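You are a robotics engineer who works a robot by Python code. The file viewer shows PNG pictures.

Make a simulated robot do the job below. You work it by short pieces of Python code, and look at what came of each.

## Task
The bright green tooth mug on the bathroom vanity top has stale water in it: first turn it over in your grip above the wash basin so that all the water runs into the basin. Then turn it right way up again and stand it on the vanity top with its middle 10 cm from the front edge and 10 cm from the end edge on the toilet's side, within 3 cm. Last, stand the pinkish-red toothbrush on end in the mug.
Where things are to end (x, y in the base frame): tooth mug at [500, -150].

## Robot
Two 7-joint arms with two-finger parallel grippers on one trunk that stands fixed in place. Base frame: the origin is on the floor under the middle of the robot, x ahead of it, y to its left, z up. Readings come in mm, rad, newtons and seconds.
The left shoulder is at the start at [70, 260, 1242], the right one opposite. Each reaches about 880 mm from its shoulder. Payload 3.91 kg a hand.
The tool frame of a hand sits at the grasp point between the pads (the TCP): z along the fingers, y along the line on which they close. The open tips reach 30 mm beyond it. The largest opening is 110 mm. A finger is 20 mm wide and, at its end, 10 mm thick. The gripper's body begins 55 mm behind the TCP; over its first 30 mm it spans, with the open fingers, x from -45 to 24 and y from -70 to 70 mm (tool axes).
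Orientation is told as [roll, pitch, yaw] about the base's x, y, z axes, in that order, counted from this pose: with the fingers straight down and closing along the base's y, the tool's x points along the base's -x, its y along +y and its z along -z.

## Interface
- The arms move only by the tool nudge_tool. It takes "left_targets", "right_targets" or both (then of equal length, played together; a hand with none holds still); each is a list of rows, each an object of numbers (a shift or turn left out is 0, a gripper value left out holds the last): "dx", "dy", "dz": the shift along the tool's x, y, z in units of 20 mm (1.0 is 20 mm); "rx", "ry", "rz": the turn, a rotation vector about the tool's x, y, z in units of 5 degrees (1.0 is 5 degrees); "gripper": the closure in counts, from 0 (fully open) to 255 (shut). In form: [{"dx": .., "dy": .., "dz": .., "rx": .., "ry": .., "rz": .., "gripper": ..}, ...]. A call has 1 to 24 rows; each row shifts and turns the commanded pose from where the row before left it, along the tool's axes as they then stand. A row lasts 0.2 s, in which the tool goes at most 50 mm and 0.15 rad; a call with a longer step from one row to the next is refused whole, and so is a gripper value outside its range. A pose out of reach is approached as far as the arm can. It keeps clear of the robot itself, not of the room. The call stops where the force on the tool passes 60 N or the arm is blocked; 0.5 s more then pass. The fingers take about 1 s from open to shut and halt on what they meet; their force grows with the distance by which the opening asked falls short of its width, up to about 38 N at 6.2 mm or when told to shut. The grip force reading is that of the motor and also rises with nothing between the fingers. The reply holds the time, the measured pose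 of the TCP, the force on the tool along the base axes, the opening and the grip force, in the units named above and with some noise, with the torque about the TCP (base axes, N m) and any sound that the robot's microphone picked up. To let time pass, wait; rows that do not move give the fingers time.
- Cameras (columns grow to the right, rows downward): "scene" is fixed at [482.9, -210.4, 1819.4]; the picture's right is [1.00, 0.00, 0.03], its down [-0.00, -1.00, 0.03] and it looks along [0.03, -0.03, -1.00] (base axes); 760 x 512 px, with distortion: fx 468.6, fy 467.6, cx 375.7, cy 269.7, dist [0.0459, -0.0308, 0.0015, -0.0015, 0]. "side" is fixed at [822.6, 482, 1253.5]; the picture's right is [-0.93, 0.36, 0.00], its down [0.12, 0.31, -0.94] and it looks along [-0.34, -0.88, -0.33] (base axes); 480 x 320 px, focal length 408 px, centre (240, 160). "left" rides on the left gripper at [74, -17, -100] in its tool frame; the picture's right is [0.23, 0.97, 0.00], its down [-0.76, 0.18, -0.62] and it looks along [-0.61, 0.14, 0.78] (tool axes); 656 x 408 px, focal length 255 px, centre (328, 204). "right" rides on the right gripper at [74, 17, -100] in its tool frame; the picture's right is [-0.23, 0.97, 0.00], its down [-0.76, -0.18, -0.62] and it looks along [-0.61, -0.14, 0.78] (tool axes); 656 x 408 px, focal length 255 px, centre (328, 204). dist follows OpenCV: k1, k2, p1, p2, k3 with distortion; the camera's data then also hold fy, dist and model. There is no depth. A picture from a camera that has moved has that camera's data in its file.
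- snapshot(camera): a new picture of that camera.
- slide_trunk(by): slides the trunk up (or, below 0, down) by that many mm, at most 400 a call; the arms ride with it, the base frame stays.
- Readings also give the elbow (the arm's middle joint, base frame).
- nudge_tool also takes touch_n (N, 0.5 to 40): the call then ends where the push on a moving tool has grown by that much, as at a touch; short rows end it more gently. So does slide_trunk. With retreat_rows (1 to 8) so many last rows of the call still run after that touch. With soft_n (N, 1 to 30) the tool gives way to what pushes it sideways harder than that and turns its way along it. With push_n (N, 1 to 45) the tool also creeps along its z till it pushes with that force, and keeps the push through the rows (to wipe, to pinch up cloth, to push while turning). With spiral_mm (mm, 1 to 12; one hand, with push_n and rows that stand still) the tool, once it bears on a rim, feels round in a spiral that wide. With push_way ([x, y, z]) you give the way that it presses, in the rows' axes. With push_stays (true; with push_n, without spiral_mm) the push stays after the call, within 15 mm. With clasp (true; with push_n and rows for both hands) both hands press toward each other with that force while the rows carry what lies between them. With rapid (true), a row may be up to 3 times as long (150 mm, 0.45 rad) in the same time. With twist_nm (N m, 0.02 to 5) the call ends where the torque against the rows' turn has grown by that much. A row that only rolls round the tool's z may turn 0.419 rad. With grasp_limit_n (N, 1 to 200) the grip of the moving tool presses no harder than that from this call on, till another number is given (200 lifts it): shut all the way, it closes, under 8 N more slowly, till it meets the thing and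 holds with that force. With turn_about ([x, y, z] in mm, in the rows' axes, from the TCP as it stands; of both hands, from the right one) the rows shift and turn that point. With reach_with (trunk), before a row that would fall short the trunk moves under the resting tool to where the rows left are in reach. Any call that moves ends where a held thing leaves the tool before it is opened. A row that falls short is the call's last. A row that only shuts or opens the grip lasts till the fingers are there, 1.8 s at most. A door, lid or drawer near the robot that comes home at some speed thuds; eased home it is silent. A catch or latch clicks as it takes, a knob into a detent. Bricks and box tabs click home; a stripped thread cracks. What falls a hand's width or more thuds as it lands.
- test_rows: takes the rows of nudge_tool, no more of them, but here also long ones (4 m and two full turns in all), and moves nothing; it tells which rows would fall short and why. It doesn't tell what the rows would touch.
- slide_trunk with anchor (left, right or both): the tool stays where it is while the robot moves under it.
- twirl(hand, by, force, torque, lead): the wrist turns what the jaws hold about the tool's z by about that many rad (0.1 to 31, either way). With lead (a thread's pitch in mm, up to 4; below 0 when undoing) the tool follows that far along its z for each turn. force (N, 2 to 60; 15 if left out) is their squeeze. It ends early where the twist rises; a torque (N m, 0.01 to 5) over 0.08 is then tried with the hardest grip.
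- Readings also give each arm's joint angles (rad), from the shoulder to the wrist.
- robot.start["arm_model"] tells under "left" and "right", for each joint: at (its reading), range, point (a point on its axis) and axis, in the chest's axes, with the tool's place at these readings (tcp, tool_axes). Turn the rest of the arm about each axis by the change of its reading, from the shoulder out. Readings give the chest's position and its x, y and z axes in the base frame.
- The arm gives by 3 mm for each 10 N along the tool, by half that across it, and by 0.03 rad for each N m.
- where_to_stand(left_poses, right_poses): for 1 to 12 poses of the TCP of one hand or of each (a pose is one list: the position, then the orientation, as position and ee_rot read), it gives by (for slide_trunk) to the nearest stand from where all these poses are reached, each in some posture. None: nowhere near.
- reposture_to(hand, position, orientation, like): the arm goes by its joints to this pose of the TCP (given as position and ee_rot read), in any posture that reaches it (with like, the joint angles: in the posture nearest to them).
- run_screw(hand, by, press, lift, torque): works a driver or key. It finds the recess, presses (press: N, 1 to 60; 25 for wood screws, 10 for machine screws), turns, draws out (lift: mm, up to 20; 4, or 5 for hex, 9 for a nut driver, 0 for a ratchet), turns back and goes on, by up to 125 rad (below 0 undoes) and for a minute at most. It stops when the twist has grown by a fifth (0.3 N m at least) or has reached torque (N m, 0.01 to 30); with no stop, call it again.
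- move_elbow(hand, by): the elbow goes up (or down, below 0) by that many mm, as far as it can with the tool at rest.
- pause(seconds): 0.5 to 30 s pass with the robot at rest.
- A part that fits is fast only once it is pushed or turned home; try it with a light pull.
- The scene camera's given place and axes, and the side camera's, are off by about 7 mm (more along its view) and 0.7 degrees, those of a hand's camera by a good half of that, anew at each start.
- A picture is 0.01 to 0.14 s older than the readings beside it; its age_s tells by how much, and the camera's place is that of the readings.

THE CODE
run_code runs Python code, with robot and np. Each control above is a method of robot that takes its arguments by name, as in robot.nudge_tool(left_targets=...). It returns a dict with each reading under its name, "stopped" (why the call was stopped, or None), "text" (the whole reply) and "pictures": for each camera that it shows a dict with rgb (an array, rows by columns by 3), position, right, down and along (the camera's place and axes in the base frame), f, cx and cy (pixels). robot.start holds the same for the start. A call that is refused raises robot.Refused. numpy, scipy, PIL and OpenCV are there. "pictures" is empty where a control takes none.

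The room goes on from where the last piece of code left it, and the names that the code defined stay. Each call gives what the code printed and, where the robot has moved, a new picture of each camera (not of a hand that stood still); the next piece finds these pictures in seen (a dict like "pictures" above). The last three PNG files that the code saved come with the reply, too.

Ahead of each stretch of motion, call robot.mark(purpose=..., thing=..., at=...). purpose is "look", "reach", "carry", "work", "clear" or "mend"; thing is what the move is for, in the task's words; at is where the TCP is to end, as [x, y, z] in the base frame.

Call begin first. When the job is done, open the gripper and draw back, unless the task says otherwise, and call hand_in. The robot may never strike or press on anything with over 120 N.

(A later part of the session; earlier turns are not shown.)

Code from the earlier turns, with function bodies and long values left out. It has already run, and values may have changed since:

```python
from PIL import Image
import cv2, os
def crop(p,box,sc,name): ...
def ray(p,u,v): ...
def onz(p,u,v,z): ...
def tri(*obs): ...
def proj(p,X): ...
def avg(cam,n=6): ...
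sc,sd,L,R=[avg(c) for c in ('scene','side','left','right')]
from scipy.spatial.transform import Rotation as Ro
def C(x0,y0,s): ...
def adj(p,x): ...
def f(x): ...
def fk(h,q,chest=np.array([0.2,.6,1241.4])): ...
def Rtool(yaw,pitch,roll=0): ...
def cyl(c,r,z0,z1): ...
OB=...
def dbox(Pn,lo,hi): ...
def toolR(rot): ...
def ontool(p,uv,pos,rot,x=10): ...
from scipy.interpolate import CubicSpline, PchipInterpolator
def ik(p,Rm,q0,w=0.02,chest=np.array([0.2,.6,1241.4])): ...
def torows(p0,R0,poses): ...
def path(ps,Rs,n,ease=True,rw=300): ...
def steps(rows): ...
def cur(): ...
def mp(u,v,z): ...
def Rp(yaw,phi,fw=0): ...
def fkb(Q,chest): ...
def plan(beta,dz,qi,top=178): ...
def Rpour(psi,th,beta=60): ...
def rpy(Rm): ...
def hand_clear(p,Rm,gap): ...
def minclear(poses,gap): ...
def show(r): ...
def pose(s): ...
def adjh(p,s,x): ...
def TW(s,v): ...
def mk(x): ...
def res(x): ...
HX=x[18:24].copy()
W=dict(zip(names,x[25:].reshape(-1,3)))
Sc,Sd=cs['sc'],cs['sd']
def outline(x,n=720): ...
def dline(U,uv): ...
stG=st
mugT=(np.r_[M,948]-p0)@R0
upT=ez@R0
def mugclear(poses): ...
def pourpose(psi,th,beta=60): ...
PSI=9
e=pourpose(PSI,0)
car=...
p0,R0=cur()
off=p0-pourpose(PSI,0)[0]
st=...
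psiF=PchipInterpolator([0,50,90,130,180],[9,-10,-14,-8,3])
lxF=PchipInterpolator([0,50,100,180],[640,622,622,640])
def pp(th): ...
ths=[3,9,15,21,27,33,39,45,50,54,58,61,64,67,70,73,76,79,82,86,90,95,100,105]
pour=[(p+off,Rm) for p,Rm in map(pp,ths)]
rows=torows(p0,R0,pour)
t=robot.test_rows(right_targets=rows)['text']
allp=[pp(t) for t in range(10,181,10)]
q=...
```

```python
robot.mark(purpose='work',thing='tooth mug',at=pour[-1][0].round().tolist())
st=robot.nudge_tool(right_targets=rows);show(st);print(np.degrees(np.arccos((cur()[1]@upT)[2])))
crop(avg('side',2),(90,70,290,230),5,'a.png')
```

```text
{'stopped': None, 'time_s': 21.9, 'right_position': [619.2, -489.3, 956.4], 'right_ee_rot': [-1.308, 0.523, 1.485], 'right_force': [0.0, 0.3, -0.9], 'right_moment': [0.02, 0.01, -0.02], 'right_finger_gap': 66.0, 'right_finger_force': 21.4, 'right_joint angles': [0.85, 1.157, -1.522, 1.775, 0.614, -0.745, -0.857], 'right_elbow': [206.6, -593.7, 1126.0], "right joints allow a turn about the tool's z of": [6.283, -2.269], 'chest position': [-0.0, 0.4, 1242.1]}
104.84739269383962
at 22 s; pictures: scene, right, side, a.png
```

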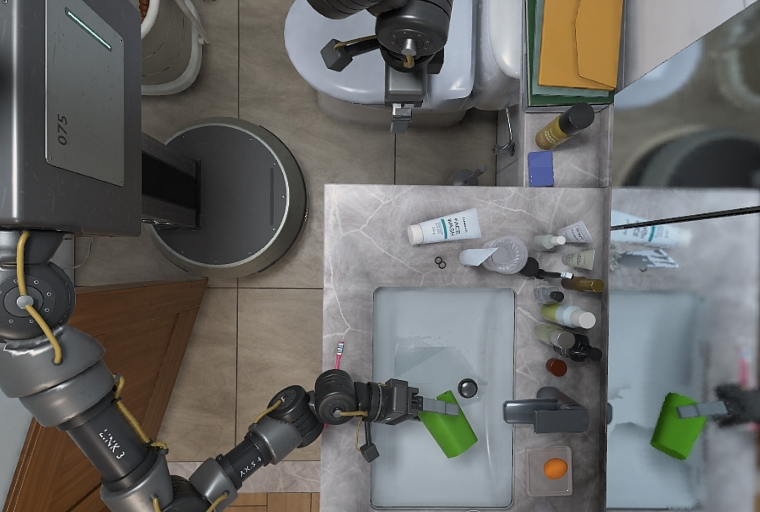

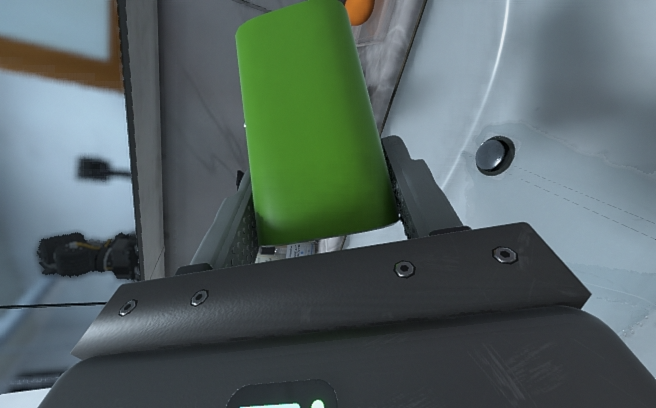

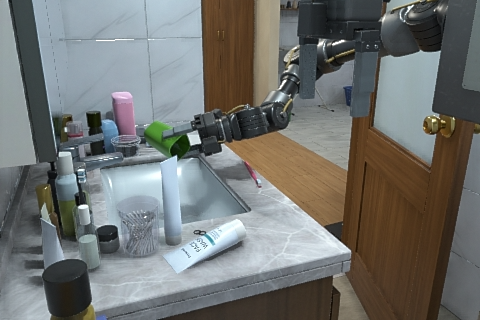

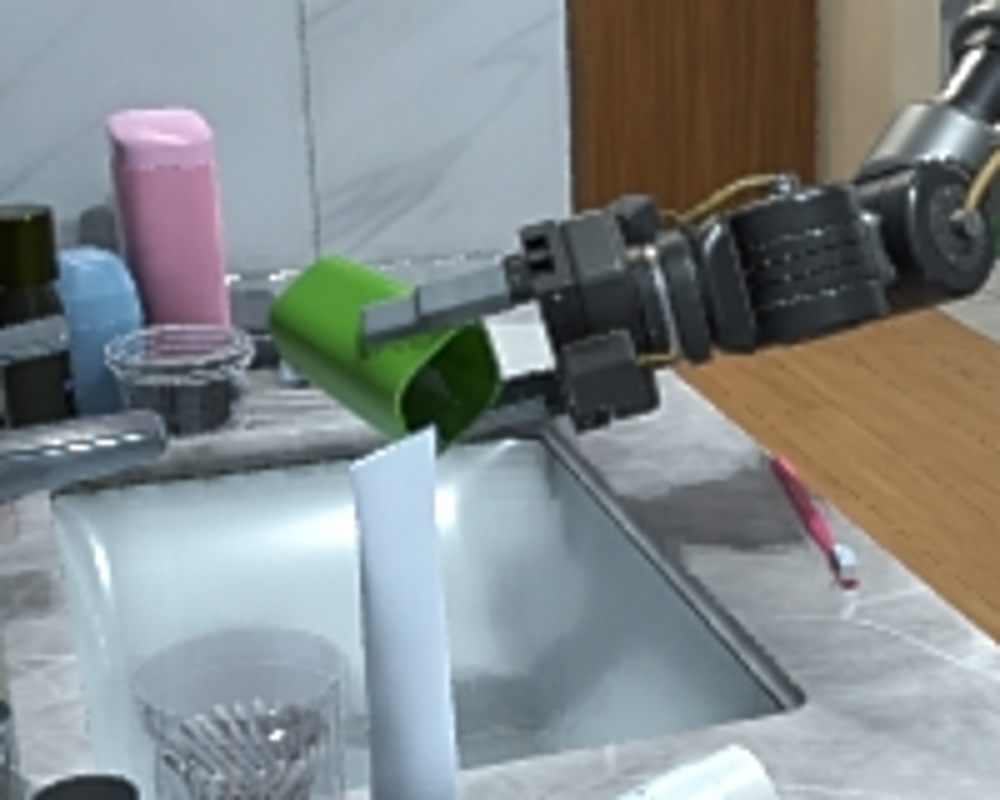

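```python
p0,R0=cur();off=p0-pp(105)[0]
psi2=PchipInterpolator([105,140,180],[float(psiF(105)),-2,12])
def pp2(th):
    p,Rm=pourpose(float(psi2(th)),th);return p+[lxF(th)-640,0,25*(th-105)/75]+off,Rm
inv=[pp2(t) for t in (108,113,119,125,131,137,143,149,155,161,167,172,176,178)]
rows=torows(p0,R0,inv);t=robot.test_rows(right_targets=rows)['text'];print(steps(rows),t)
if 'every' in t:
    robot.mark(purpose='work',thing='tooth mug',at=inv[-1][0].round().tolist())
    st=robot.nudge_tool(right_targets=rows);show(st)
    st=robot.pause(seconds=2);show(st);print(np.degrees(np.arccos((cur()[1]@upT)[2])))
```

```text
(np.float64(16.79245467595444), np.float64(0.11118597542876081)) every row is in reach
{'stopped': None, 'time_s': 27.0, 'right_position': [604.3, -455.0, 1122.9], 'right_ee_rot': [-3.092, 0.924, 0.258], 'right_force': [-1.3, 0.7, -0.7], 'right_moment': [0.0, 0.02, 0.0], 'right_finger_gap': 66.0, 'right_finger_force': 21.3, 'right_joint angles': [0.747, 1.07, -1.393, 1.59, 1.236, 0.087, -1.934], 'right_elbow': [216.0, -579.2, 1093.7], "right joints allow a turn about the tool's z of": [5.061, -1.047], 'chest position': [0.4, -0.2, 1242.8]}
{'stopped': None, 'time_s': 29.0, 'right_position': [604.4, -454.9, 1122.7], 'right_ee_rot': [-3.091, 0.925, 0.258], 'right_force': [-0.4, -0.3, -1.5], 'right_mean force': [0.07, 0.11, -0.46], 'right_moment': [0.0, -0.01, 0.03], 'right_finger_gap': 66.0, 'right_finger_force': 21.4, 'right_joint angles': [0.747, 1.07, -1.395, 1.59, 1.236, 0.087, -1.932], 'right_elbow': [216.0, -579.2, 1093.7], 'chest position': [0.6, -0.1, 1242.8]}
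178.04392340652075
at 29 s; pictures: scene, right, side
```

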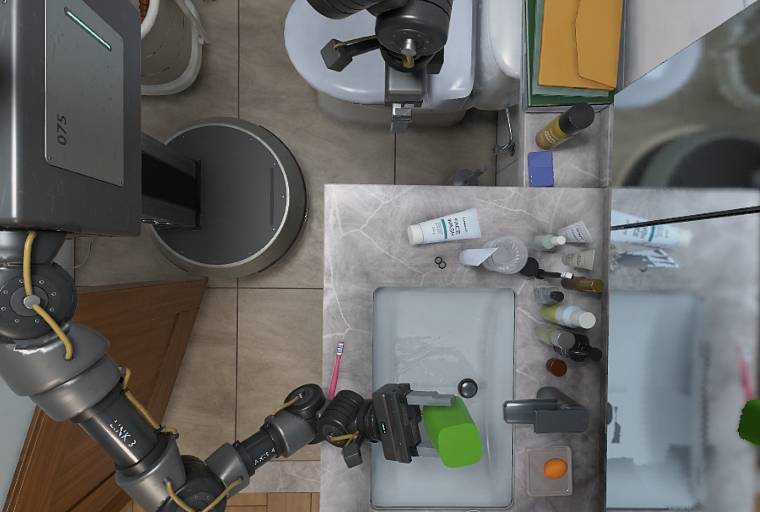

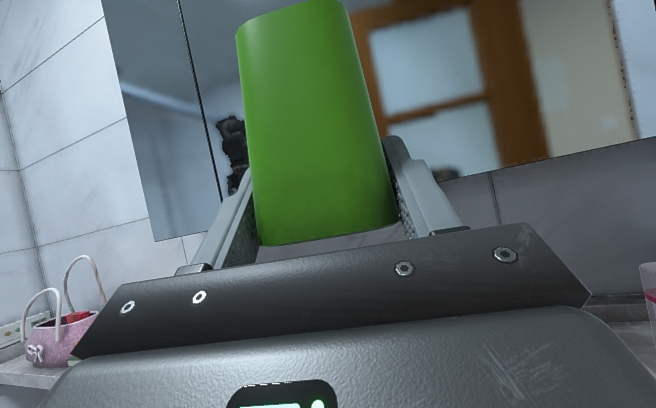

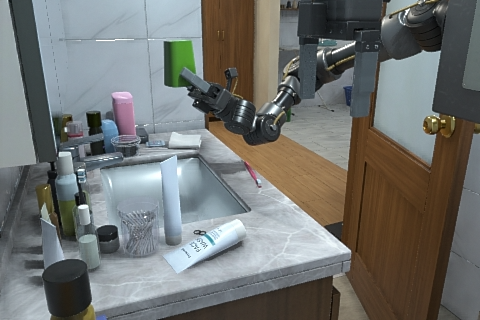

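```python
p0,R0=cur()
RG0=pose(stG)[1]
Rf=Ro.from_euler('z',25-8.7,degrees=True).as_matrix()@RG0
Pf=np.array([501,-150.3,948.])-Rf@mugT;print(Pf)
v=np.r_[.4,.75,np.ones(27),.75,.4];ths=178*(1-np.cumsum(v)/v.sum())
psi3=PchipInterpolator([0,60,120,178],[25,3,2,12])
Rs=[Rpour(float(psi3(max(t,0))),t) for t in ths];Rs[-1]=Rf;Rs+= [Rf]*6
N=len(Rs)
pos=PchipInterpolator([0,10,19,26,32,N],np.array([p0,(610,-460,1060),(595,-420,1025),(545,-290,1000),(497,-170,975),Pf+[0,0,10]]))(np.arange(1,N+1))
back=list(zip(pos,Rs));rows=torows(p0,R0,back);print(N,steps(rows),ths.round())
t=robot.test_rows(right_targets=torows(p0,R0,back[::2]))['text'];mc=mugclear(back);hc=minclear(back,66);print(t,mc,hc)
q=np.array(st['right_joint angles']);lo=[]
for p,Rm in back:
    q,e_=ik(p,Rm,q);a=fk('right',q);lo.append(a[2][3:6,2].min())
print(min(lo),q,a[2][3:6].round())
if 'every' in t and min(x[0] for x in mc.values())>20 and min(x[0] for x in hc.values())>20 and min(lo)>945:
    robot.mark(purpose='carry',thing='tooth mug',at=Pf.round().tolist())
    st=robot.nudge_tool(right_targets=rows[:19]);show(st)
    if not st['stopped']:
        st=robot.nudge_tool(right_targets=torows(*cur(),back[19:]));show(st)
```

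```text
[ 490.573 -155.162  929.8  ]
37 (np.float64(26.83912916155267), np.float64(0.13217501265599102)) [176. 171. 165. 159. 153. 147. 141. 135. 128. 122. 116. 110. 104.  98.  92.  86.  80.  74.  68.  62.  56.  50.  43.  37.  31.  25.  19.  13.   7.   2.   0.]
every row is in reach {'jar': (155, 27), 'tube': (104, 26), 'bottle': (269, 27), 'serum': (332, 27), 'ebrush': (238, 22), 'spray': (359, 35), 'fw': (33, 32), 'cab': (160, 11), 'tap': (91, 14)} {'jar': (172, 'tip-1', 27), 'tube': (123, 'tip-1', 27), 'bottle': (286, 'tip-1', 26), 'serum': (347, 'tip-1', 27), 'ebrush': (252, 'tip-1', 22), 'spray': (375, 'tip1', 33), 'fw': (64, 'tip-1', 36), 'cab': (210, 'tip1', 2), 'tap': (138, 'tip1', 10)}
961.4800386922714 [ 0.881  0.793 -1.234  2.305 -0.74  -1.081  1.829] [[ 297. -509. 1067.]
 [ 366. -286. 1093.]
 [ 355. -219. 1057.]]
{'stopped': None, 'time_s': 33.4, 'right_position': [593.6, -420.1, 1024.3], 'right_ee_rot': [-0.933, -0.01, 1.608], 'right_force': [0.1, -0.2, -0.7], 'right_moment': [0.02, 0.0, -0.01], 'right_finger_gap': 66.2, 'right_finger_force': 21.9, 'right_joint angles': [1.164, 1.239, -1.244, 2.016, -0.702, -0.649, 0.356], 'right_elbow': [213.1, -608.7, 1194.0], "right joints allow a turn about the tool's z of": [2.618, -3.316], 'chest position': [-0.6, 0.2, 1241.5]}
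{'stopped': None, 'time_s': 37.4, 'right_position': [490.9, -154.8, 939.5], 'right_ee_rot': [0.012, -0.907, 0.435], 'right_force': [0.1, 0.3, -0.8], 'right_moment': [-0.02, 0.02, -0.01], 'right_finger_gap': 66.2, 'right_finger_force': 21.0, 'right_joint angles': [0.874, 0.791, -1.218, 2.304, -0.757, -1.073, 1.836], 'right_elbow': [300.1, -510.4, 1068.2], "right joints allow a turn about the tool's z of": [1.047, -4.887], 'chest position': [-0.5, 0.6, 1241.2]}
at 37 s; pictures: scene, right, side
```

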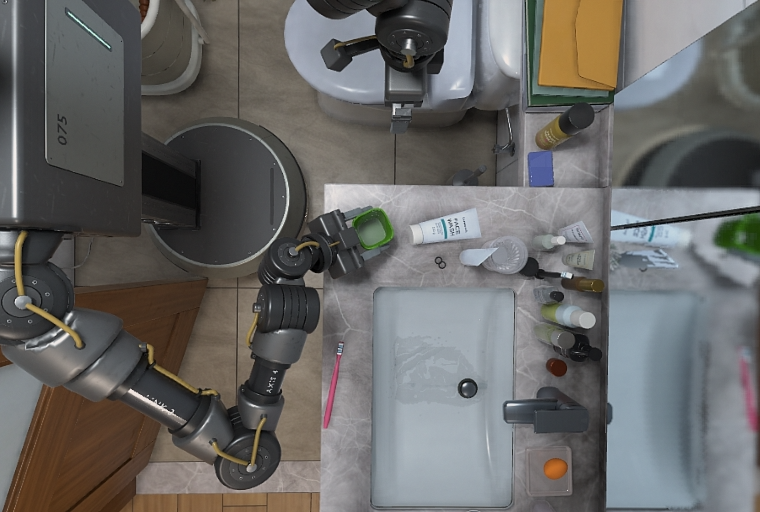

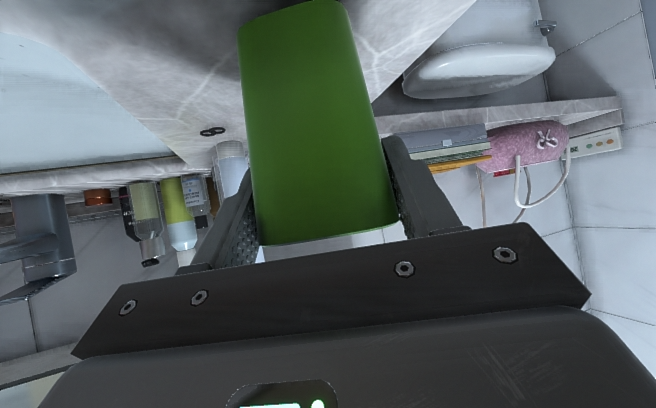

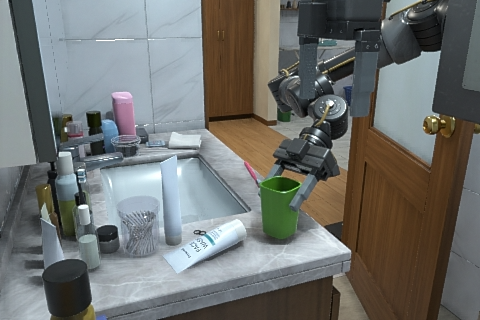

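```python
s4=avg('scene',10);crop(s4,(335,195,415,265),13,'a.png');crop(avg('side',4),(240,140,340,250),9,'b.png')
crop(s4,(310,170,620,512),3,'c.png')
fz=[robot.snapshot(camera='side').get('right_force') for i in range(20)];print(fz[:3]);
if fz[0] is not None: print(np.mean(fz,0))
```

```text
[None, None, None]
at 37 s; pictures: a.png, b.png, c.png
```

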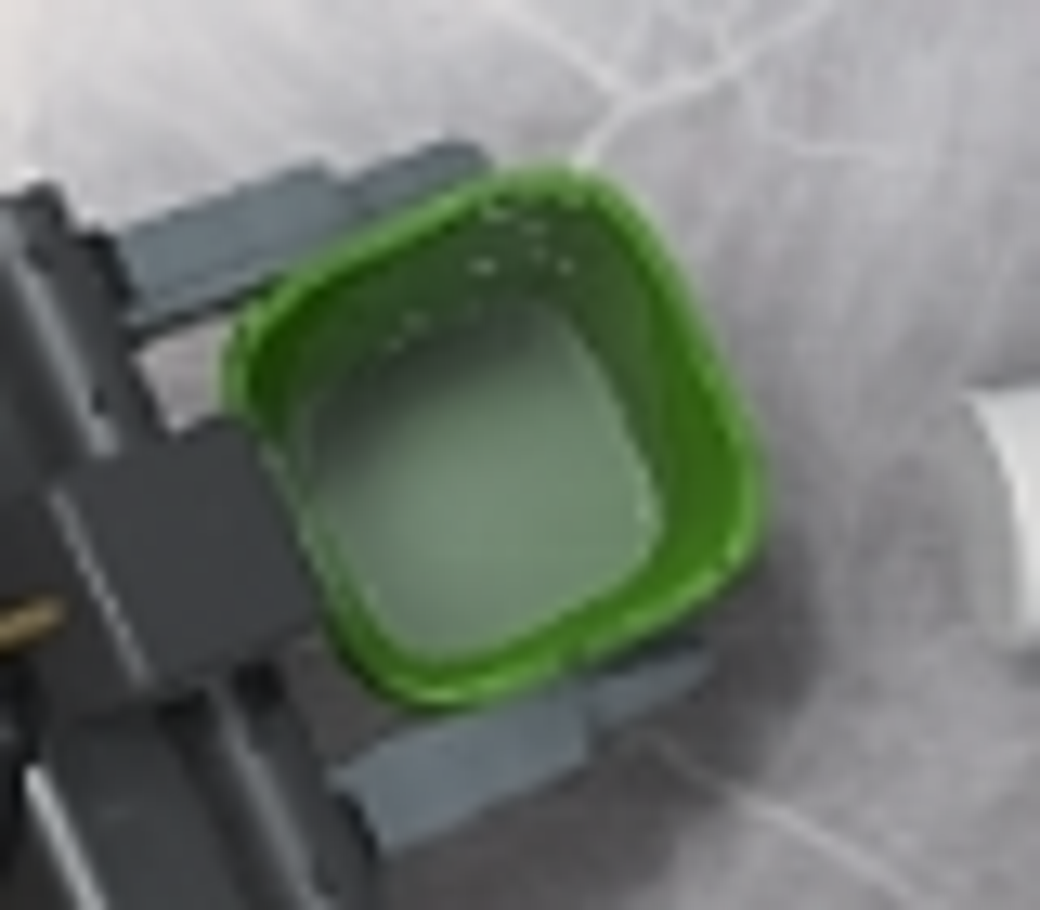

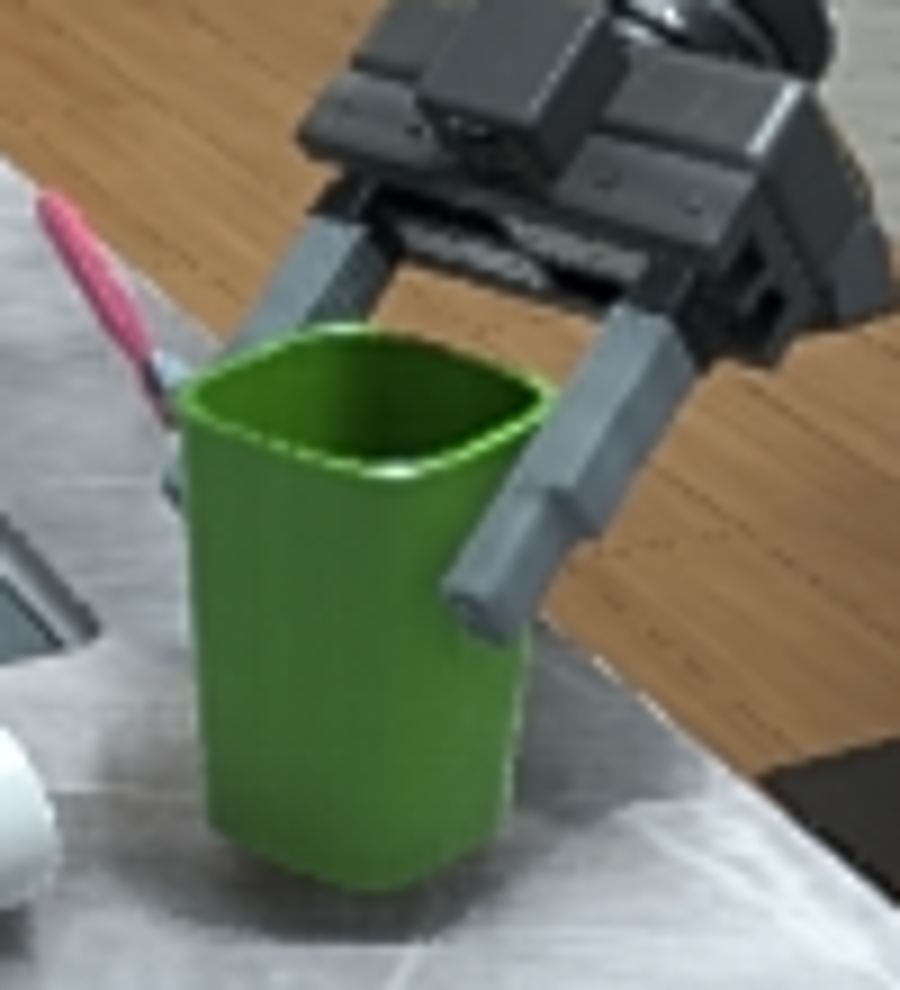

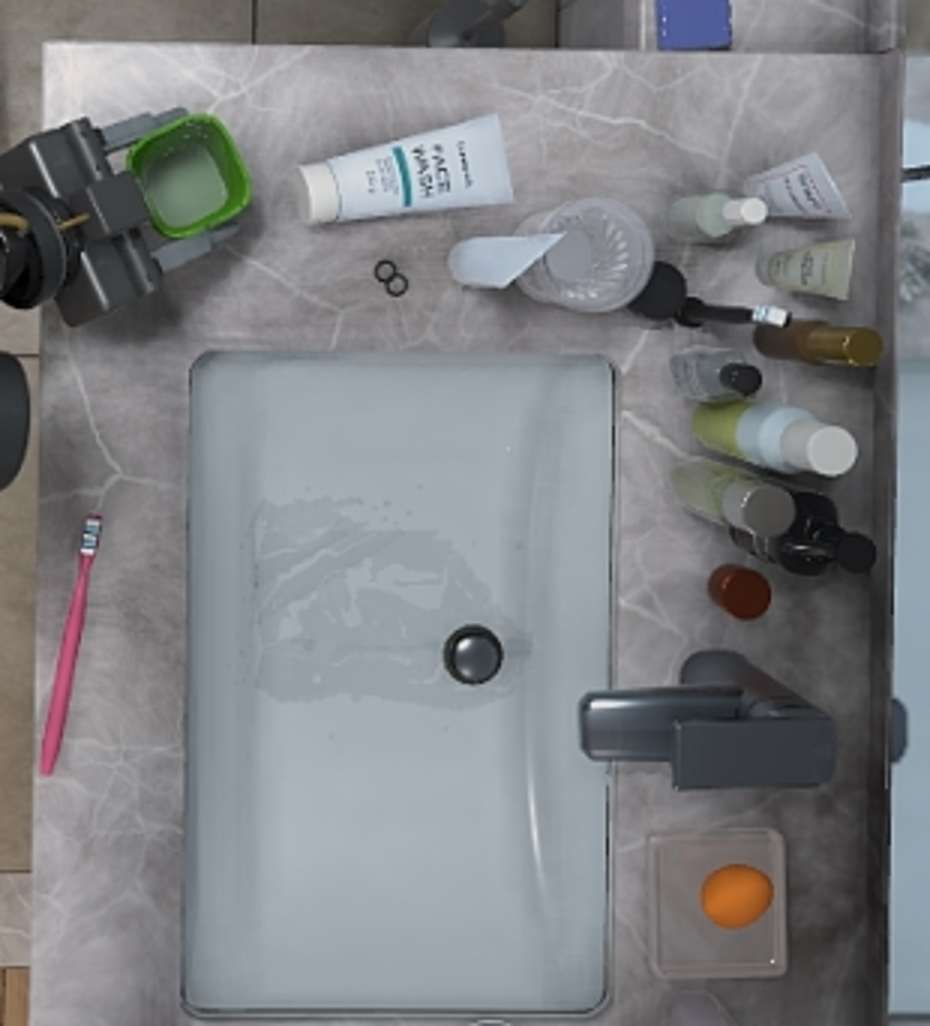

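```python
print(onz(Sc,335+495/13,195+440/13,957))
p0,R0=cur()
dn=[(np.r_[Pf[:2],z],Rf) for z in (936,933,931,929.8,928.8,927.8,927,926.2)]
st=robot.nudge_tool(right_targets=torows(p0,R0,dn),touch_n=2.5);show(st)
```

```text
[ 501.265 -149.745  957.   ]
{'stopped': "stopped in row 7 (right hand): the force on the tool changed by as much as was asked; the commanded pose now lies on the row's line, as far along as the tool got", 'time_s': 39.3, 'right_position': [490.4, -155.1, 930.2], 'right_ee_rot': [-0.008, -0.911, 0.435], 'right_force': [0.2, 0.3, 1.6], 'right_moment': [0.06, 0.04, -0.01], 'right_finger_gap': 66.2, 'right_finger_force': 21.2, 'right_joint angles': [0.799, 0.791, -1.19, 2.288, -0.648, -1.093, 1.695], 'right_elbow': [286.4, -509.7, 1050.5], "right joints allow a turn about the tool's z of": [1.222, -4.712], 'chest position': [-0.5, 0.6, 1241.1]}
at 39 s; pictures: scene, right, side
```

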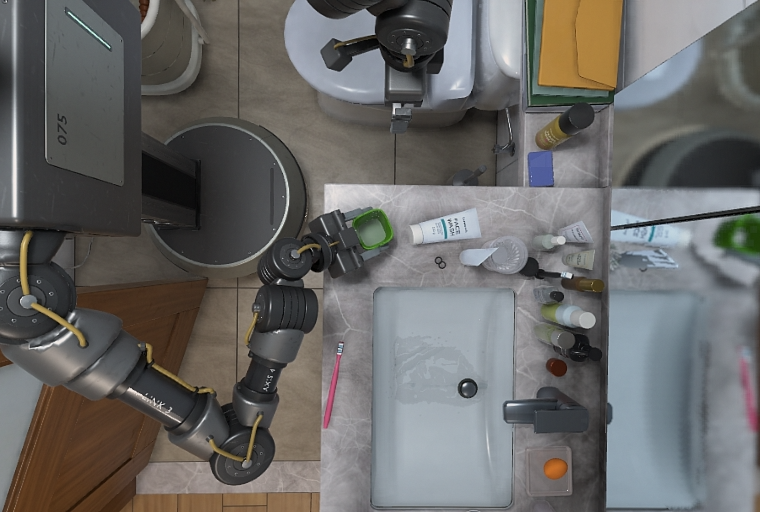

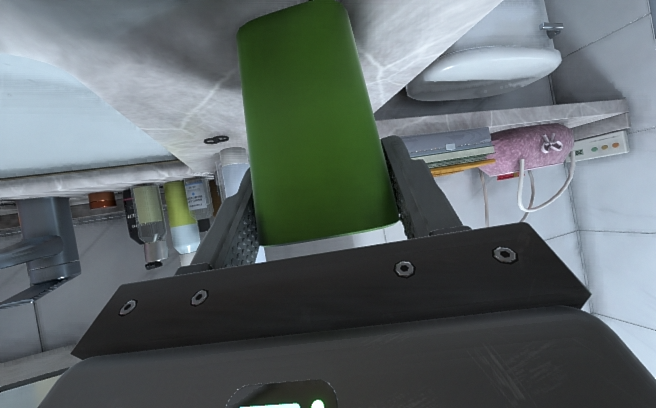

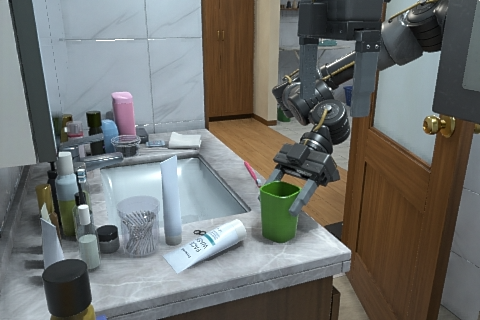

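```python
tail=W['tail'].copy();bd=W['head']-tail;bd[2]=0;bd/=np.linalg.norm(bd);BY=np.degrees(np.arctan2(bd[1],bd[0]))
AL=8;Rb=Rtool(BY,90+AL);SG=113
Bp=tail+SG*bd;Bp[2]=855;Gb=Bp-Rb[:,2]*23.5;print(BY,Bp,Gb)
p0,R0=cur()
OB['mug']=cyl((501,-150),36,849,948)
out=p0-R0[:,2]*35+[0,0,40]
go=path([p0,out,(448,-250,1005),(433,-390,970),Gb+[0,0,35]],[R0,R0,Rtool(42,56),Rtool(72,90),Rb],22)
go=[(p,Rm,(45 if i<8 else min(170,45+(i-7)*18))) for i,(p,Rm) in enumerate(go)]
rows=torows(p0,R0,go);t=robot.test_rows(right_targets=rows)['text'];print(steps(rows),t,[hand_clear(p,Rm,110*(1-g/255))['mug'][0] for p,Rm,g in go])
t2=robot.test_rows(right_targets=torows(p0,R0,go[1::3]+[(Gb,Rb),(Gb+[0,0,70],Rb),(np.array([495,-165,1100.]),Rtool(70,AL+8)),(np.array([504,-140,975.]),Rtool(70,AL+13))]))['text'];print(t2)
if 'every' in t and 'every' in t2 and steps(rows)[1]<.15:
    robot.mark(purpose='clear',thing='tooth mug',at=out.round().tolist())
    st=robot.nudge_tool(right_targets=[{'gripper':45}]+rows[:5]);show(st)
    robot.mark(purpose='reach',thing='toothbrush',at=Gb.round().tolist())
    if not st['stopped']: st=robot.nudge_tool(right_targets=torows(*cur(),go[5:]));show(st)
```

```text
79.97882326036168 [ 430.001 -443.783  855.   ] [ 430.57  -440.563  878.271]
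(np.float64(26.92579038333539), np.float64(0.08513949620791514)) every row is in reach [8, 7, 15, 24, 27, 33, 42, 51, 61, 73, 87, 101, 117, 133, 150, 167, 178, 185, 192, 200, 207, 210]
every row is in reach
{'stopped': None, 'time_s': 41.4, 'right_position': [458.7, -180.2, 998.5], 'right_ee_rot': [-0.021, -0.823, 0.53], 'right_force': [0.2, 0.1, 0.2], 'right_moment': [0.01, -0.01, -0.03], 'right_finger_gap': 90.9, 'right_finger_force': 0.0, 'right_joint angles': [1.428, 0.812, -1.595, 2.505, -1.124, -0.902, 2.499], 'right_elbow': [351.4, -515.0, 1199.5], "right joints allow a turn about the tool's z of": [0.524, -5.411], 'chest position': [0.5, 0.7, 1243.6]}
{'stopped': None, 'time_s': 45.2, 'right_position': [431.3, -442.7, 911.6], 'right_ee_rot': [-0.001, 0.135, 1.392], 'right_force': [-0.4, 0.6, -0.3], 'right_moment': [0.01, 0.0, -0.01], 'right_finger_gap': 35.5, 'right_finger_force': 0.0, 'right_joint angles': [1.791, 0.997, -2.171, 1.969, -1.262, -0.106, 1.112], 'right_elbow': [298.4, -566.5, 1276.0], "right joints allow a turn about the tool's z of": [1.92, -4.189], 'chest position': [-0.0, -0.1, 1243.0]}
at 45 s; pictures: scene, right, side
```

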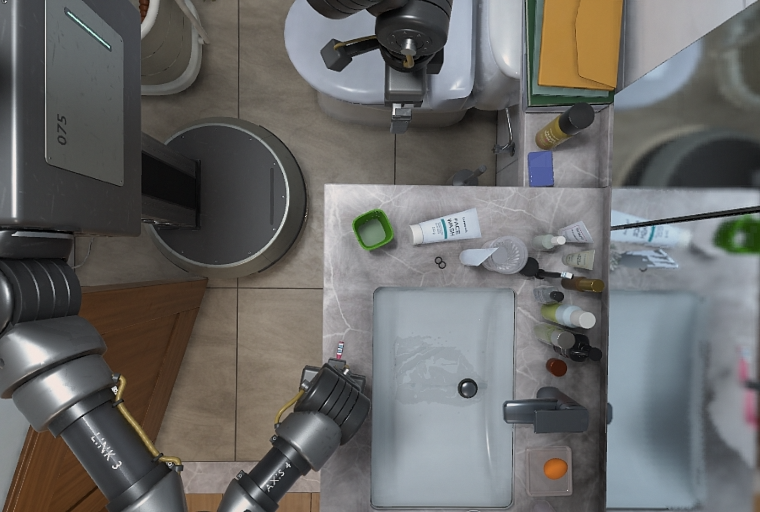

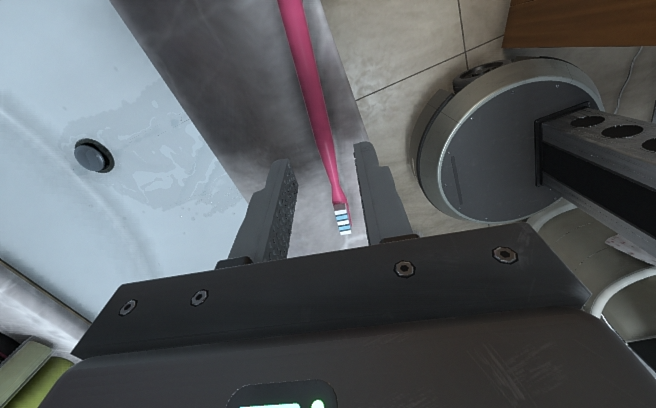

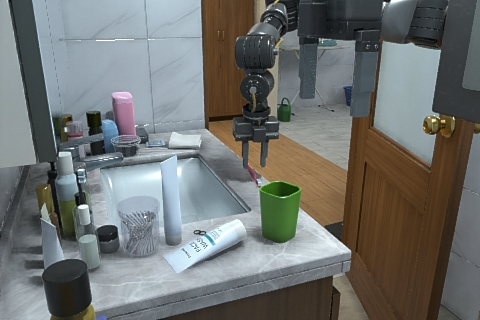

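```python
R5=adjh(avg('right',3),st,HX);im=R5['rgb'].astype(int)
m=(im[...,0]-im[...,1]>45)&(im[...,2]>im[...,1]+8);p0,R0=cur()
for v in range(5,205,15):
    u=np.nonzero(m[v,250:370])[0]+250
    if len(u):
        a,b=onz(R5,u.min(),v+.5,855),onz(R5,u.max()+1,v+.5,855);c=(a+b)/2
        print(v,c.round(1),'s',round((c-tail)@bd),'w',round(abs((b-a)@R0[:,1]),1),'tool y',round((c-p0)@R0[:,1],1))
crop(R5,(240,0,420,260),4,'a.png');crop(avg('scene',6),(335,195,415,265),10,'b.png')
```

```text
5 [ 415.2 -523.   855. ] s 32 w 11.5 tool y 1.6
20 [ 416.7 -516.8  855. ] s 39 w 11.8 tool y 1.3
35 [ 417.7 -510.1  855. ] s 46 w 11.1 tool y 1.5
50 [ 418.8 -503.   855. ] s 53 w 11.4 tool y 1.7
65 [ 420.2 -495.6  855. ] s 60 w 11.1 tool y 1.6
80 [ 421.4 -487.8  855. ] s 68 w 10.3 tool y 1.8
95 [ 422.9 -479.6  855. ] s 76 w 10.0 tool y 1.7
110 [ 424.  -470.7  855. ] s 85 w 9.6 tool y 2.3
125 [ 426.  -461.7  855. ] s 95 w 9.9 tool y 1.9
140 [ 427.8 -452.   855. ] s 105 w 9.6 tool y 1.8
155 [ 429.8 -441.7  855. ] s 115 w 9.2 tool y 1.8
170 [ 431.8 -430.7  855. ] s 126 w 7.5 tool y 1.7
185 [ 433.4 -418.7  855. ] s 138 w 5.6 tool y 2.3
200 [ 435.3 -406.1  855. ] s 151 w 10.2 tool y 2.6
at 45 s; pictures: a.png, b.png
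```

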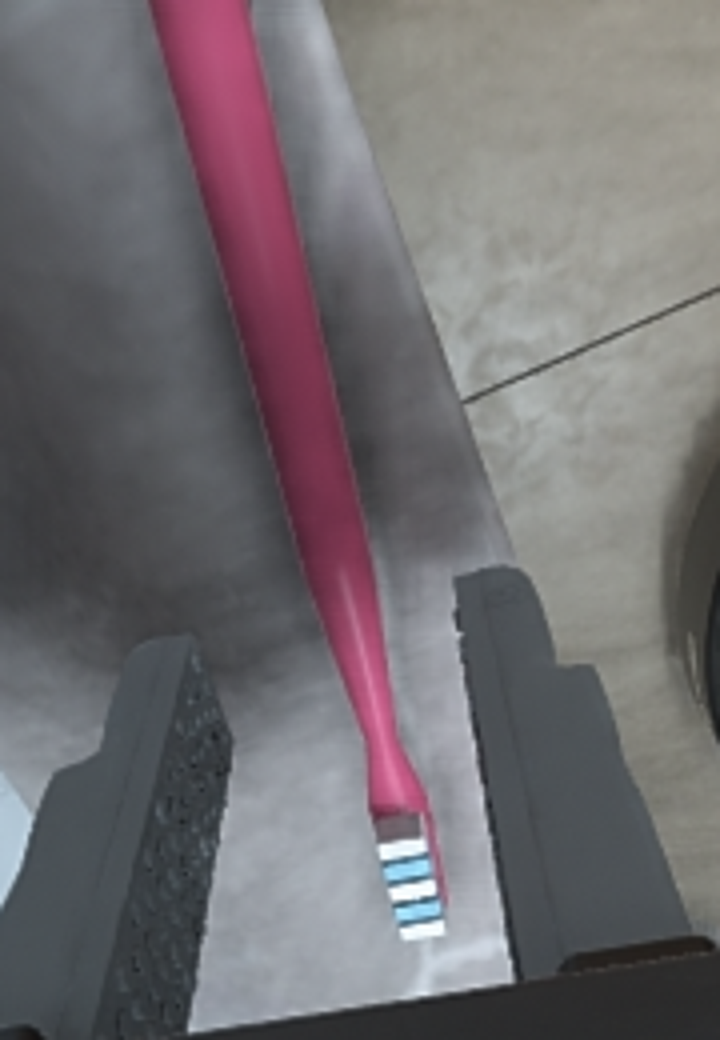

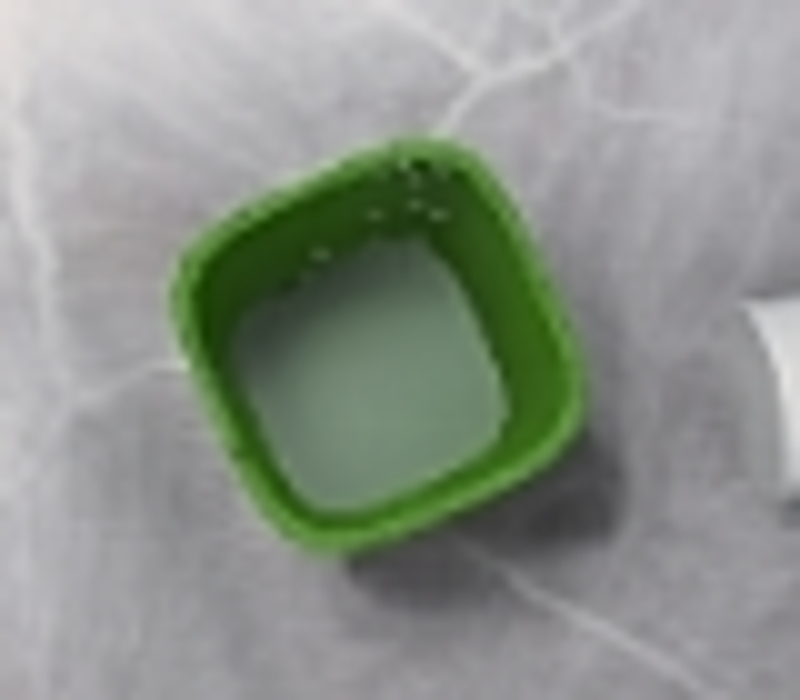

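```python
MC=onz(Sc,335+378/10,195+345/10,947);print(MC)
Bp=np.array([429.1,-445.5,854.]);Gb=Bp-R0[:,2]*26;Gb[2]=880.5
dn=[(p0+(Gb-p0)*s,R0) for s in (.25,.5,.72,.86,.94,1)]
st=robot.nudge_tool(right_targets=torows(p0,R0,dn),touch_n=2);show(st)
if st['right_force'][2]<2.5 and st['right_position'][2]<883:
    st=robot.nudge_tool(right_targets=[{'gripper':255}],grasp_limit_n=15);show(st)
```

```text
[ 500.979 -150.243  947.   ]
{'stopped': None, 'time_s': 47.0, 'right_position': [429.5, -441.0, 881.4], 'right_ee_rot': [-0.001, 0.135, 1.392], 'right_force': [0.5, 0.9, -0.9], 'right_moment': [0.01, -0.04, -0.03], 'right_finger_gap': 35.5, 'right_finger_force': 0.1, 'right_joint angles': [1.71, 0.983, -2.176, 1.93, -1.204, -0.155, 1.094], 'right_elbow': [302.0, -562.9, 1259.2], "right joints allow a turn about the tool's z of": [1.92, -4.014], 'chest position': [0.1, -0.1, 1243.0]}
{'stopped': None, 'time_s': 49.3, 'right_position': [429.5, -441.4, 881.4], 'right_ee_rot': [-0.001, 0.135, 1.392], 'right_force': [-0.4, 0.3, 2.2], 'right_mean force': [-0.01, 0.19, 0.68], 'right_moment': [0.01, 0.02, -0.01], 'right_finger_gap': 11.0, 'right_finger_force': 17.6, 'right_joint angles': [1.709, 0.984, -2.175, 1.927, -1.203, -0.154, 1.087], 'right_elbow': [302.0, -562.9, 1259.2], "right joints allow a turn about the tool's z of": [1.92, -4.014], 'chest position': [0.3, 0.3, 1242.1]}
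at 49 s; pictures: scene, right, side
```

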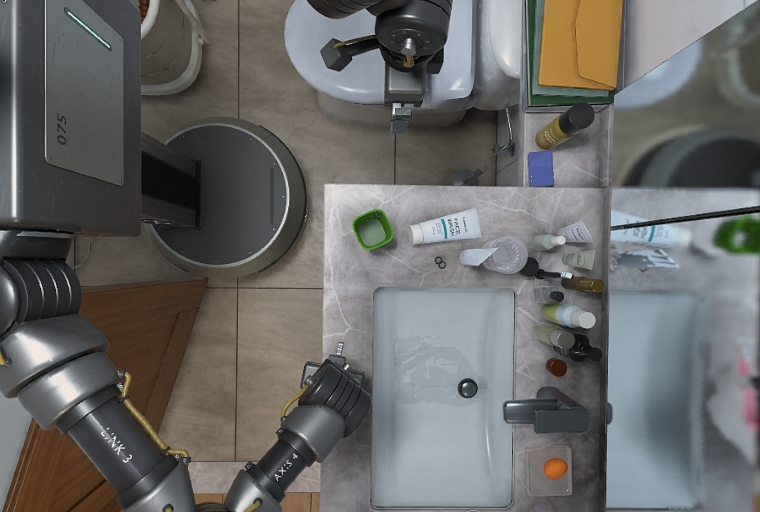

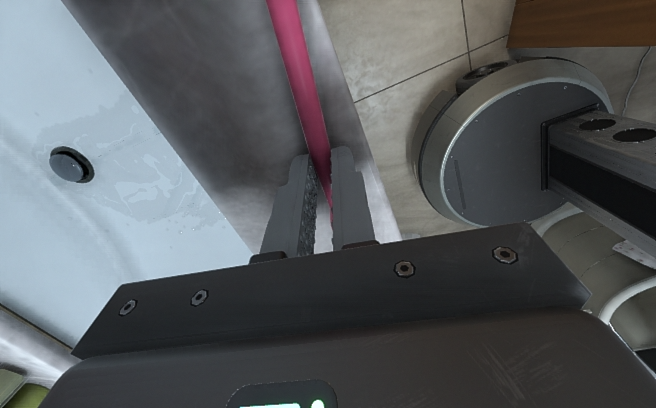

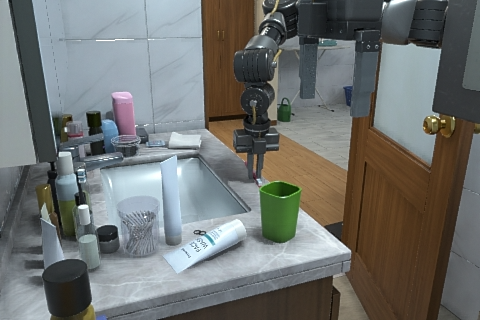

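```python
p0,R0=cur();RBp=seen['right']
tailT=(np.array([410,-555,855.])-p0)@R0;tailT[1]=0;dT=bd@R0;print(tailT,dT)
e70=np.array([np.cos(np.radians(71)),np.sin(np.radians(71)),0])
Ri=Rtool(71,AL+6);Pi=np.r_[MC[:2],968]+2*e70-Ri@tailT;print(Pi)
car=path([p0,p0+[2,4,45],(455,-345,1035),(484,-225,1092),Pi],[R0,R0,Rtool(76,58),Rtool(72,24),Ri],20)
rows=torows(p0,R0,car);t=robot.test_rows(right_targets=rows)['text'];print(steps(rows),t)
print([(p+Rm@tailT).round().tolist() for p,Rm in car],minclear(car,11)['mug'])
if 'every' in t and steps(rows)[1]<.15:
    robot.mark(purpose='carry',thing='toothbrush',at=[504,-141,972])
    st=robot.nudge_tool(right_targets=rows);show(st)
```

```text
[110.655   0.     41.673] [-0.991  0.004 -0.135]
[ 497.181 -161.273 1085.45 ]
(np.float64(27.05470928777202), np.float64(0.09236616080759674)) every row is in reach
[[409.0, -554.0, 865.0], [410.0, -553.0, 885.0], [412.0, -548.0, 903.0], [413.0, -538.0, 912.0], [416.0, -524.0, 918.0], [419.0, -507.0, 924.0], [423.0, -487.0, 928.0], [427.0, -465.0, 932.0], [432.0, -442.0, 936.0], [437.0, -419.0, 940.0], [442.0, -395.0, 945.0], [448.0, -369.0, 952.0], [455.0, -342.0, 959.0], [462.0, -314.0, 965.0], [469.0, -284.0, 971.0], [477.0, -252.0, 974.0], [485.0, -220.0, 974.0], [493.0, -185.0, 972.0], [499.0, -161.0, 969.0], [502.0, -148.0, 968.0]] (103, 'cam', 19)
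{'stopped': None, 'time_s': 53.8, 'right_position': [496.0, -161.1, 1082.7], 'right_ee_rot': [-0.013, -1.325, 1.257], 'right_force': [0.0, -0.3, -0.5], 'right_moment': [-0.01, 0.0, -0.01], 'right_finger_gap': 11.0, 'right_finger_force': 17.5, 'right_joint angles': [1.48, 1.094, -1.827, 2.135, -0.026, 0.157, 1.304], 'right_elbow': [264.6, -583.5, 1217.8], "right joints allow a turn about the tool's z of": [1.571, -4.363], 'chest position': [0.9, -0.8, 1243.8]}
at 54 s; pictures: scene, right, side
```

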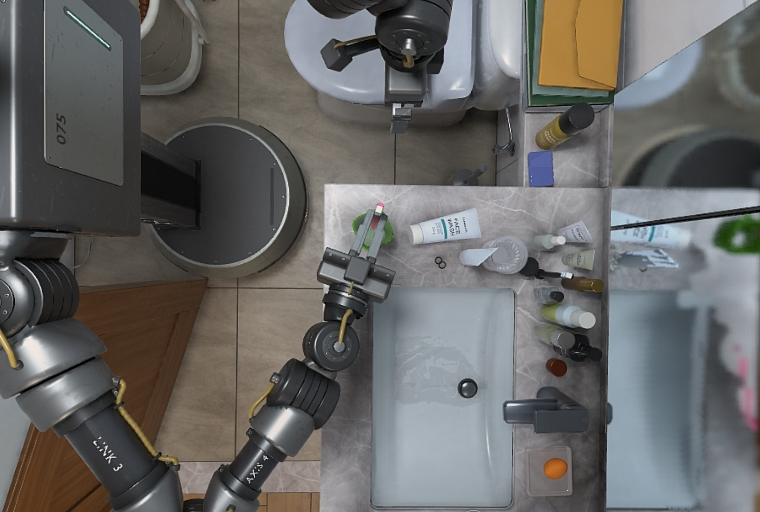

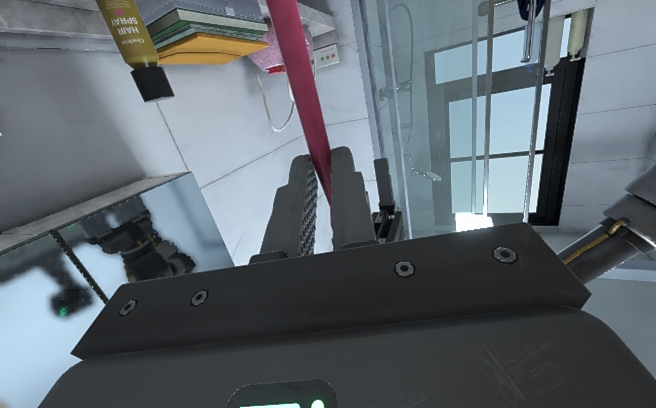

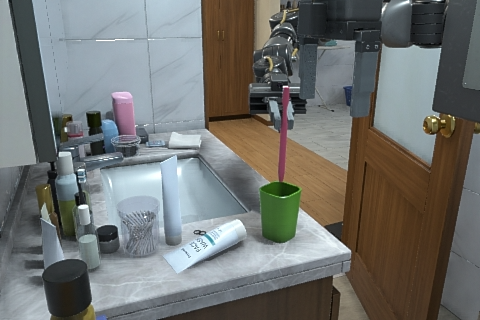

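```python
p0,R0=cur();s6=avg('side',4);im=s6['rgb'].astype(int)
m=(im[...,0]-im[...,1]>30)&(im[...,2]>im[...,1]+4);vs,us=np.nonzero(m[140:200,270:300]);vb=vs.max();ub=us[vs>=vb-3].mean()+270.5
pr=proj(Sd,p0+R0@tailT)[0];print('tail seen',ub,vb+141,'predicted',pr)
Re=Rtool(71,AL+11);tl=np.r_[MC[:2],0]+6*e70
Pe=lambda z: tl+[0,0,z]-Re@tailT
if abs(ub-pr[0])<5 and abs(vb+141-pr[1])<5:
    ins=path([p0,Pe(866)],[R0,Re],8)
    st=robot.nudge_tool(right_targets=torows(p0,R0,ins));show(st)
    st=robot.nudge_tool(right_targets=torows(*cur(),[(Pe(z),Re) for z in(863,860,858,856.5,855,853.5,852,851)]),touch_n=1.5);show(st)
    p,Rm=cur();print('tail',p+Rm@tailT,'finger corner',p+Rm@[10,0,30])
crop(avg('side',4),(230,120,340,250),8,'a.png')
```

```text
tail seen 281.3 181 predicted [281.298 180.195]
{'stopped': None, 'time_s': 55.8, 'right_position': [502.1, -149.3, 985.5], 'right_ee_rot': [0.013, -1.238, 1.227], 'right_force': [0.1, -0.2, -0.9], 'right_moment': [0.03, -0.02, 0.01], 'right_finger_gap': 11.0, 'right_finger_force': 17.5, 'right_joint angles': [1.344, 0.981, -1.908, 2.009, 0.031, 0.127, 1.173], 'right_elbow': [299.1, -558.0, 1179.2], "right joints allow a turn about the tool's z of": [1.745, -4.189], 'chest position': [0.7, 0.2, 1242.6]}
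{'stopped': "stopped in row 6 (right hand): the force on the tool changed by as much as was asked; the commanded pose now lies on the row's line, as far along as the tool got", 'time_s': 57.5, 'right_position': [502.8, -146.3, 974.6], 'right_ee_rot': [-0.011, -1.24, 1.249], 'right_force': [0.0, 0.4, 0.2], 'right_moment': [0.05, 0.01, -0.01], 'right_finger_gap': 11.0, 'right_finger_force': 17.3, 'right_joint angles': [1.312, 0.969, -1.909, 1.99, 0.052, 0.129, 1.143], 'right_elbow': [299.8, -554.7, 1169.1], "right joints allow a turn about the tool's z of": [1.92, -4.189], 'chest position': [0.7, 0.2, 1242.6]}
tail [ 504.333 -143.152  856.41 ] finger corner [ 511.059 -122.57   955.399]
at 58 s; pictures: scene, right, side, a.png
```

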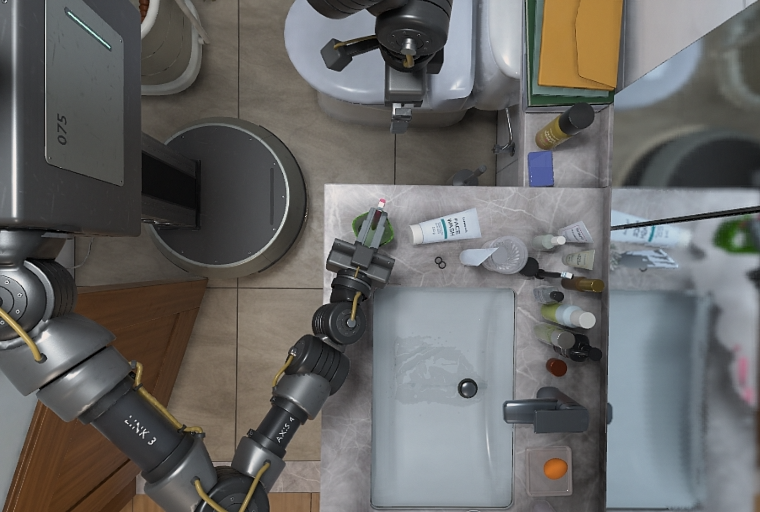

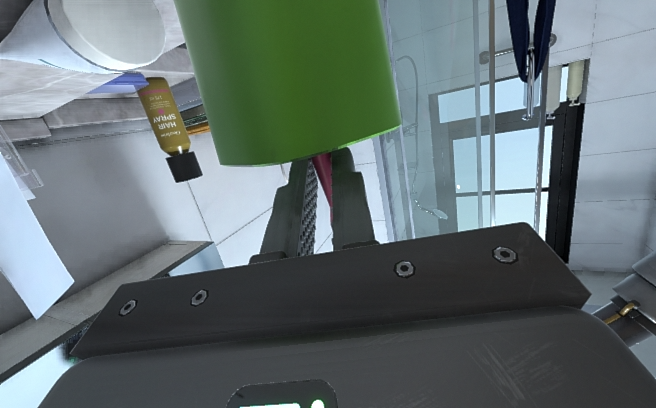

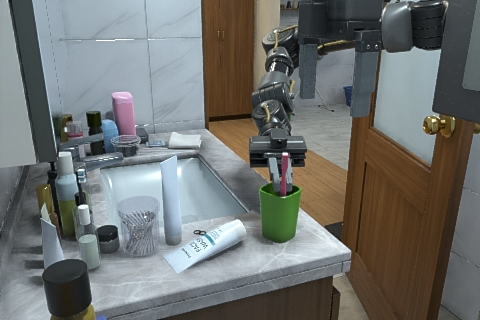

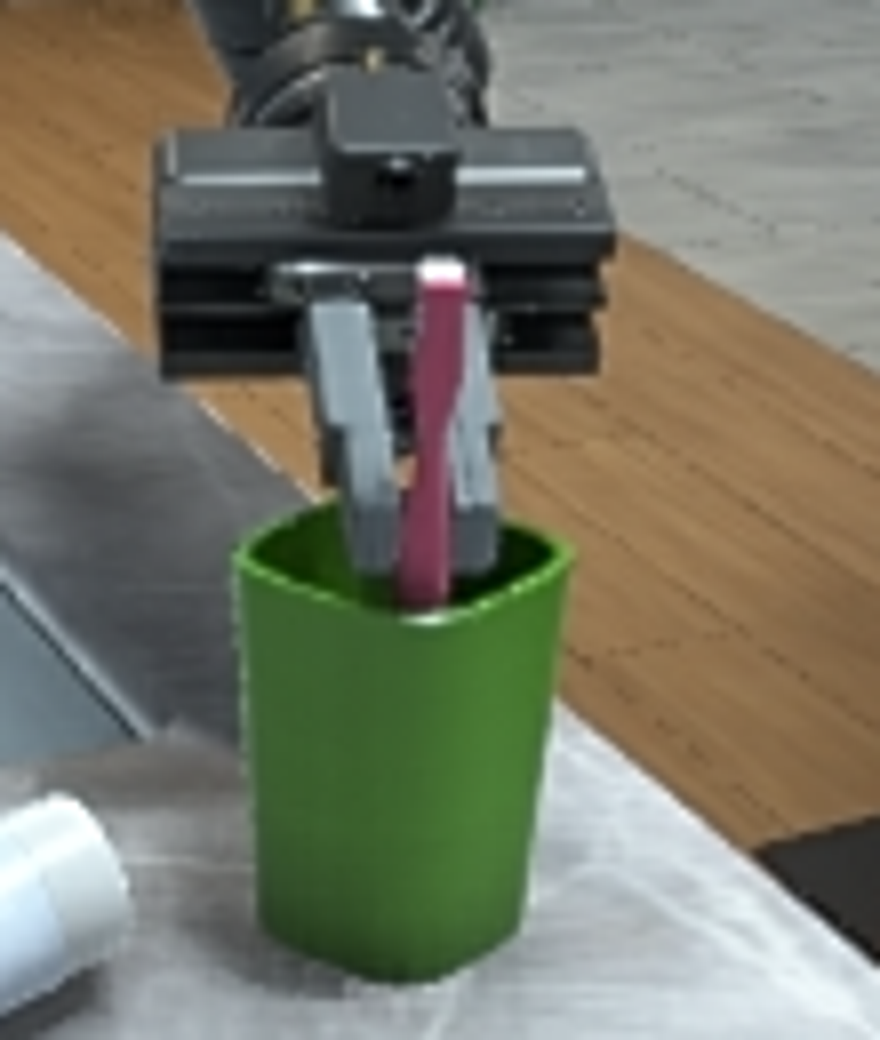

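```python
p0,R0=cur();end=p0-R0[:,2]*130+[0,0,50]
bk=path([p0,end],[R0,R0],7);bk=[(p,Rm,g) for (p,Rm),g in zip(bk,(175,150,100,50,0,0,0))]
rows=[{'gripper':175}]+torows(p0,R0,bk);t=robot.test_rows(right_targets=rows)['text'];print(t)
if 'every' in t:
    robot.mark(purpose='clear',thing='toothbrush',at=end.round().tolist())
    st=robot.nudge_tool(right_targets=rows);show(st)
    s7=avg('scene',6);d7=avg('side',4)
    crop(s7,(310,170,620,400),3,'a.png');crop(d7,(230,120,340,250),7,'b.png')
    Image.fromarray(np.clip(abs(s7['rgb'].astype(int)-sc['rgb'].astype(int))*3,0,255).astype(np.uint8)).save('c.png')
    im=s7['rgb'].astype(int);m=((im[...,1]-im[...,2]>35)&(im[...,1]-im[...,0]>15))[195:265,335:415].astype(np.uint8)
    h=cv2.convexHull(cv2.findNonZero(m));mo=cv2.moments(h);print('mug',onz(Sc,335.5+mo['m10']/mo['m00'],195.5+mo['m01']/mo['m00'],947),'corner',W['corner'])
```

```text
every row is in reach
{'stopped': None, 'time_s': 59.9, 'right_position': [462.1, -261.9, 1066.9], 'right_ee_rot': [-0.011, -1.241, 1.244], 'right_force': [0.0, 0.1, -1.2], 'right_moment': [-0.01, 0.0, 0.04], 'right_finger_gap': 110.1, 'right_finger_force': 0.0, 'right_joint angles': [1.501, 1.358, -1.824, 2.14, -0.175, 0.374, 1.218], 'right_elbow': [178.0, -622.9, 1228.2], "right joints allow a turn about the tool's z of": [1.745, -4.189], 'chest position': [0.6, 0.1, 1242.6]}
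mug [ 500.844 -151.41   947.   ] corner [402.637 -50.53  848.472]
at 60 s; pictures: scene, right, side, a.png, b.png, c.png
```

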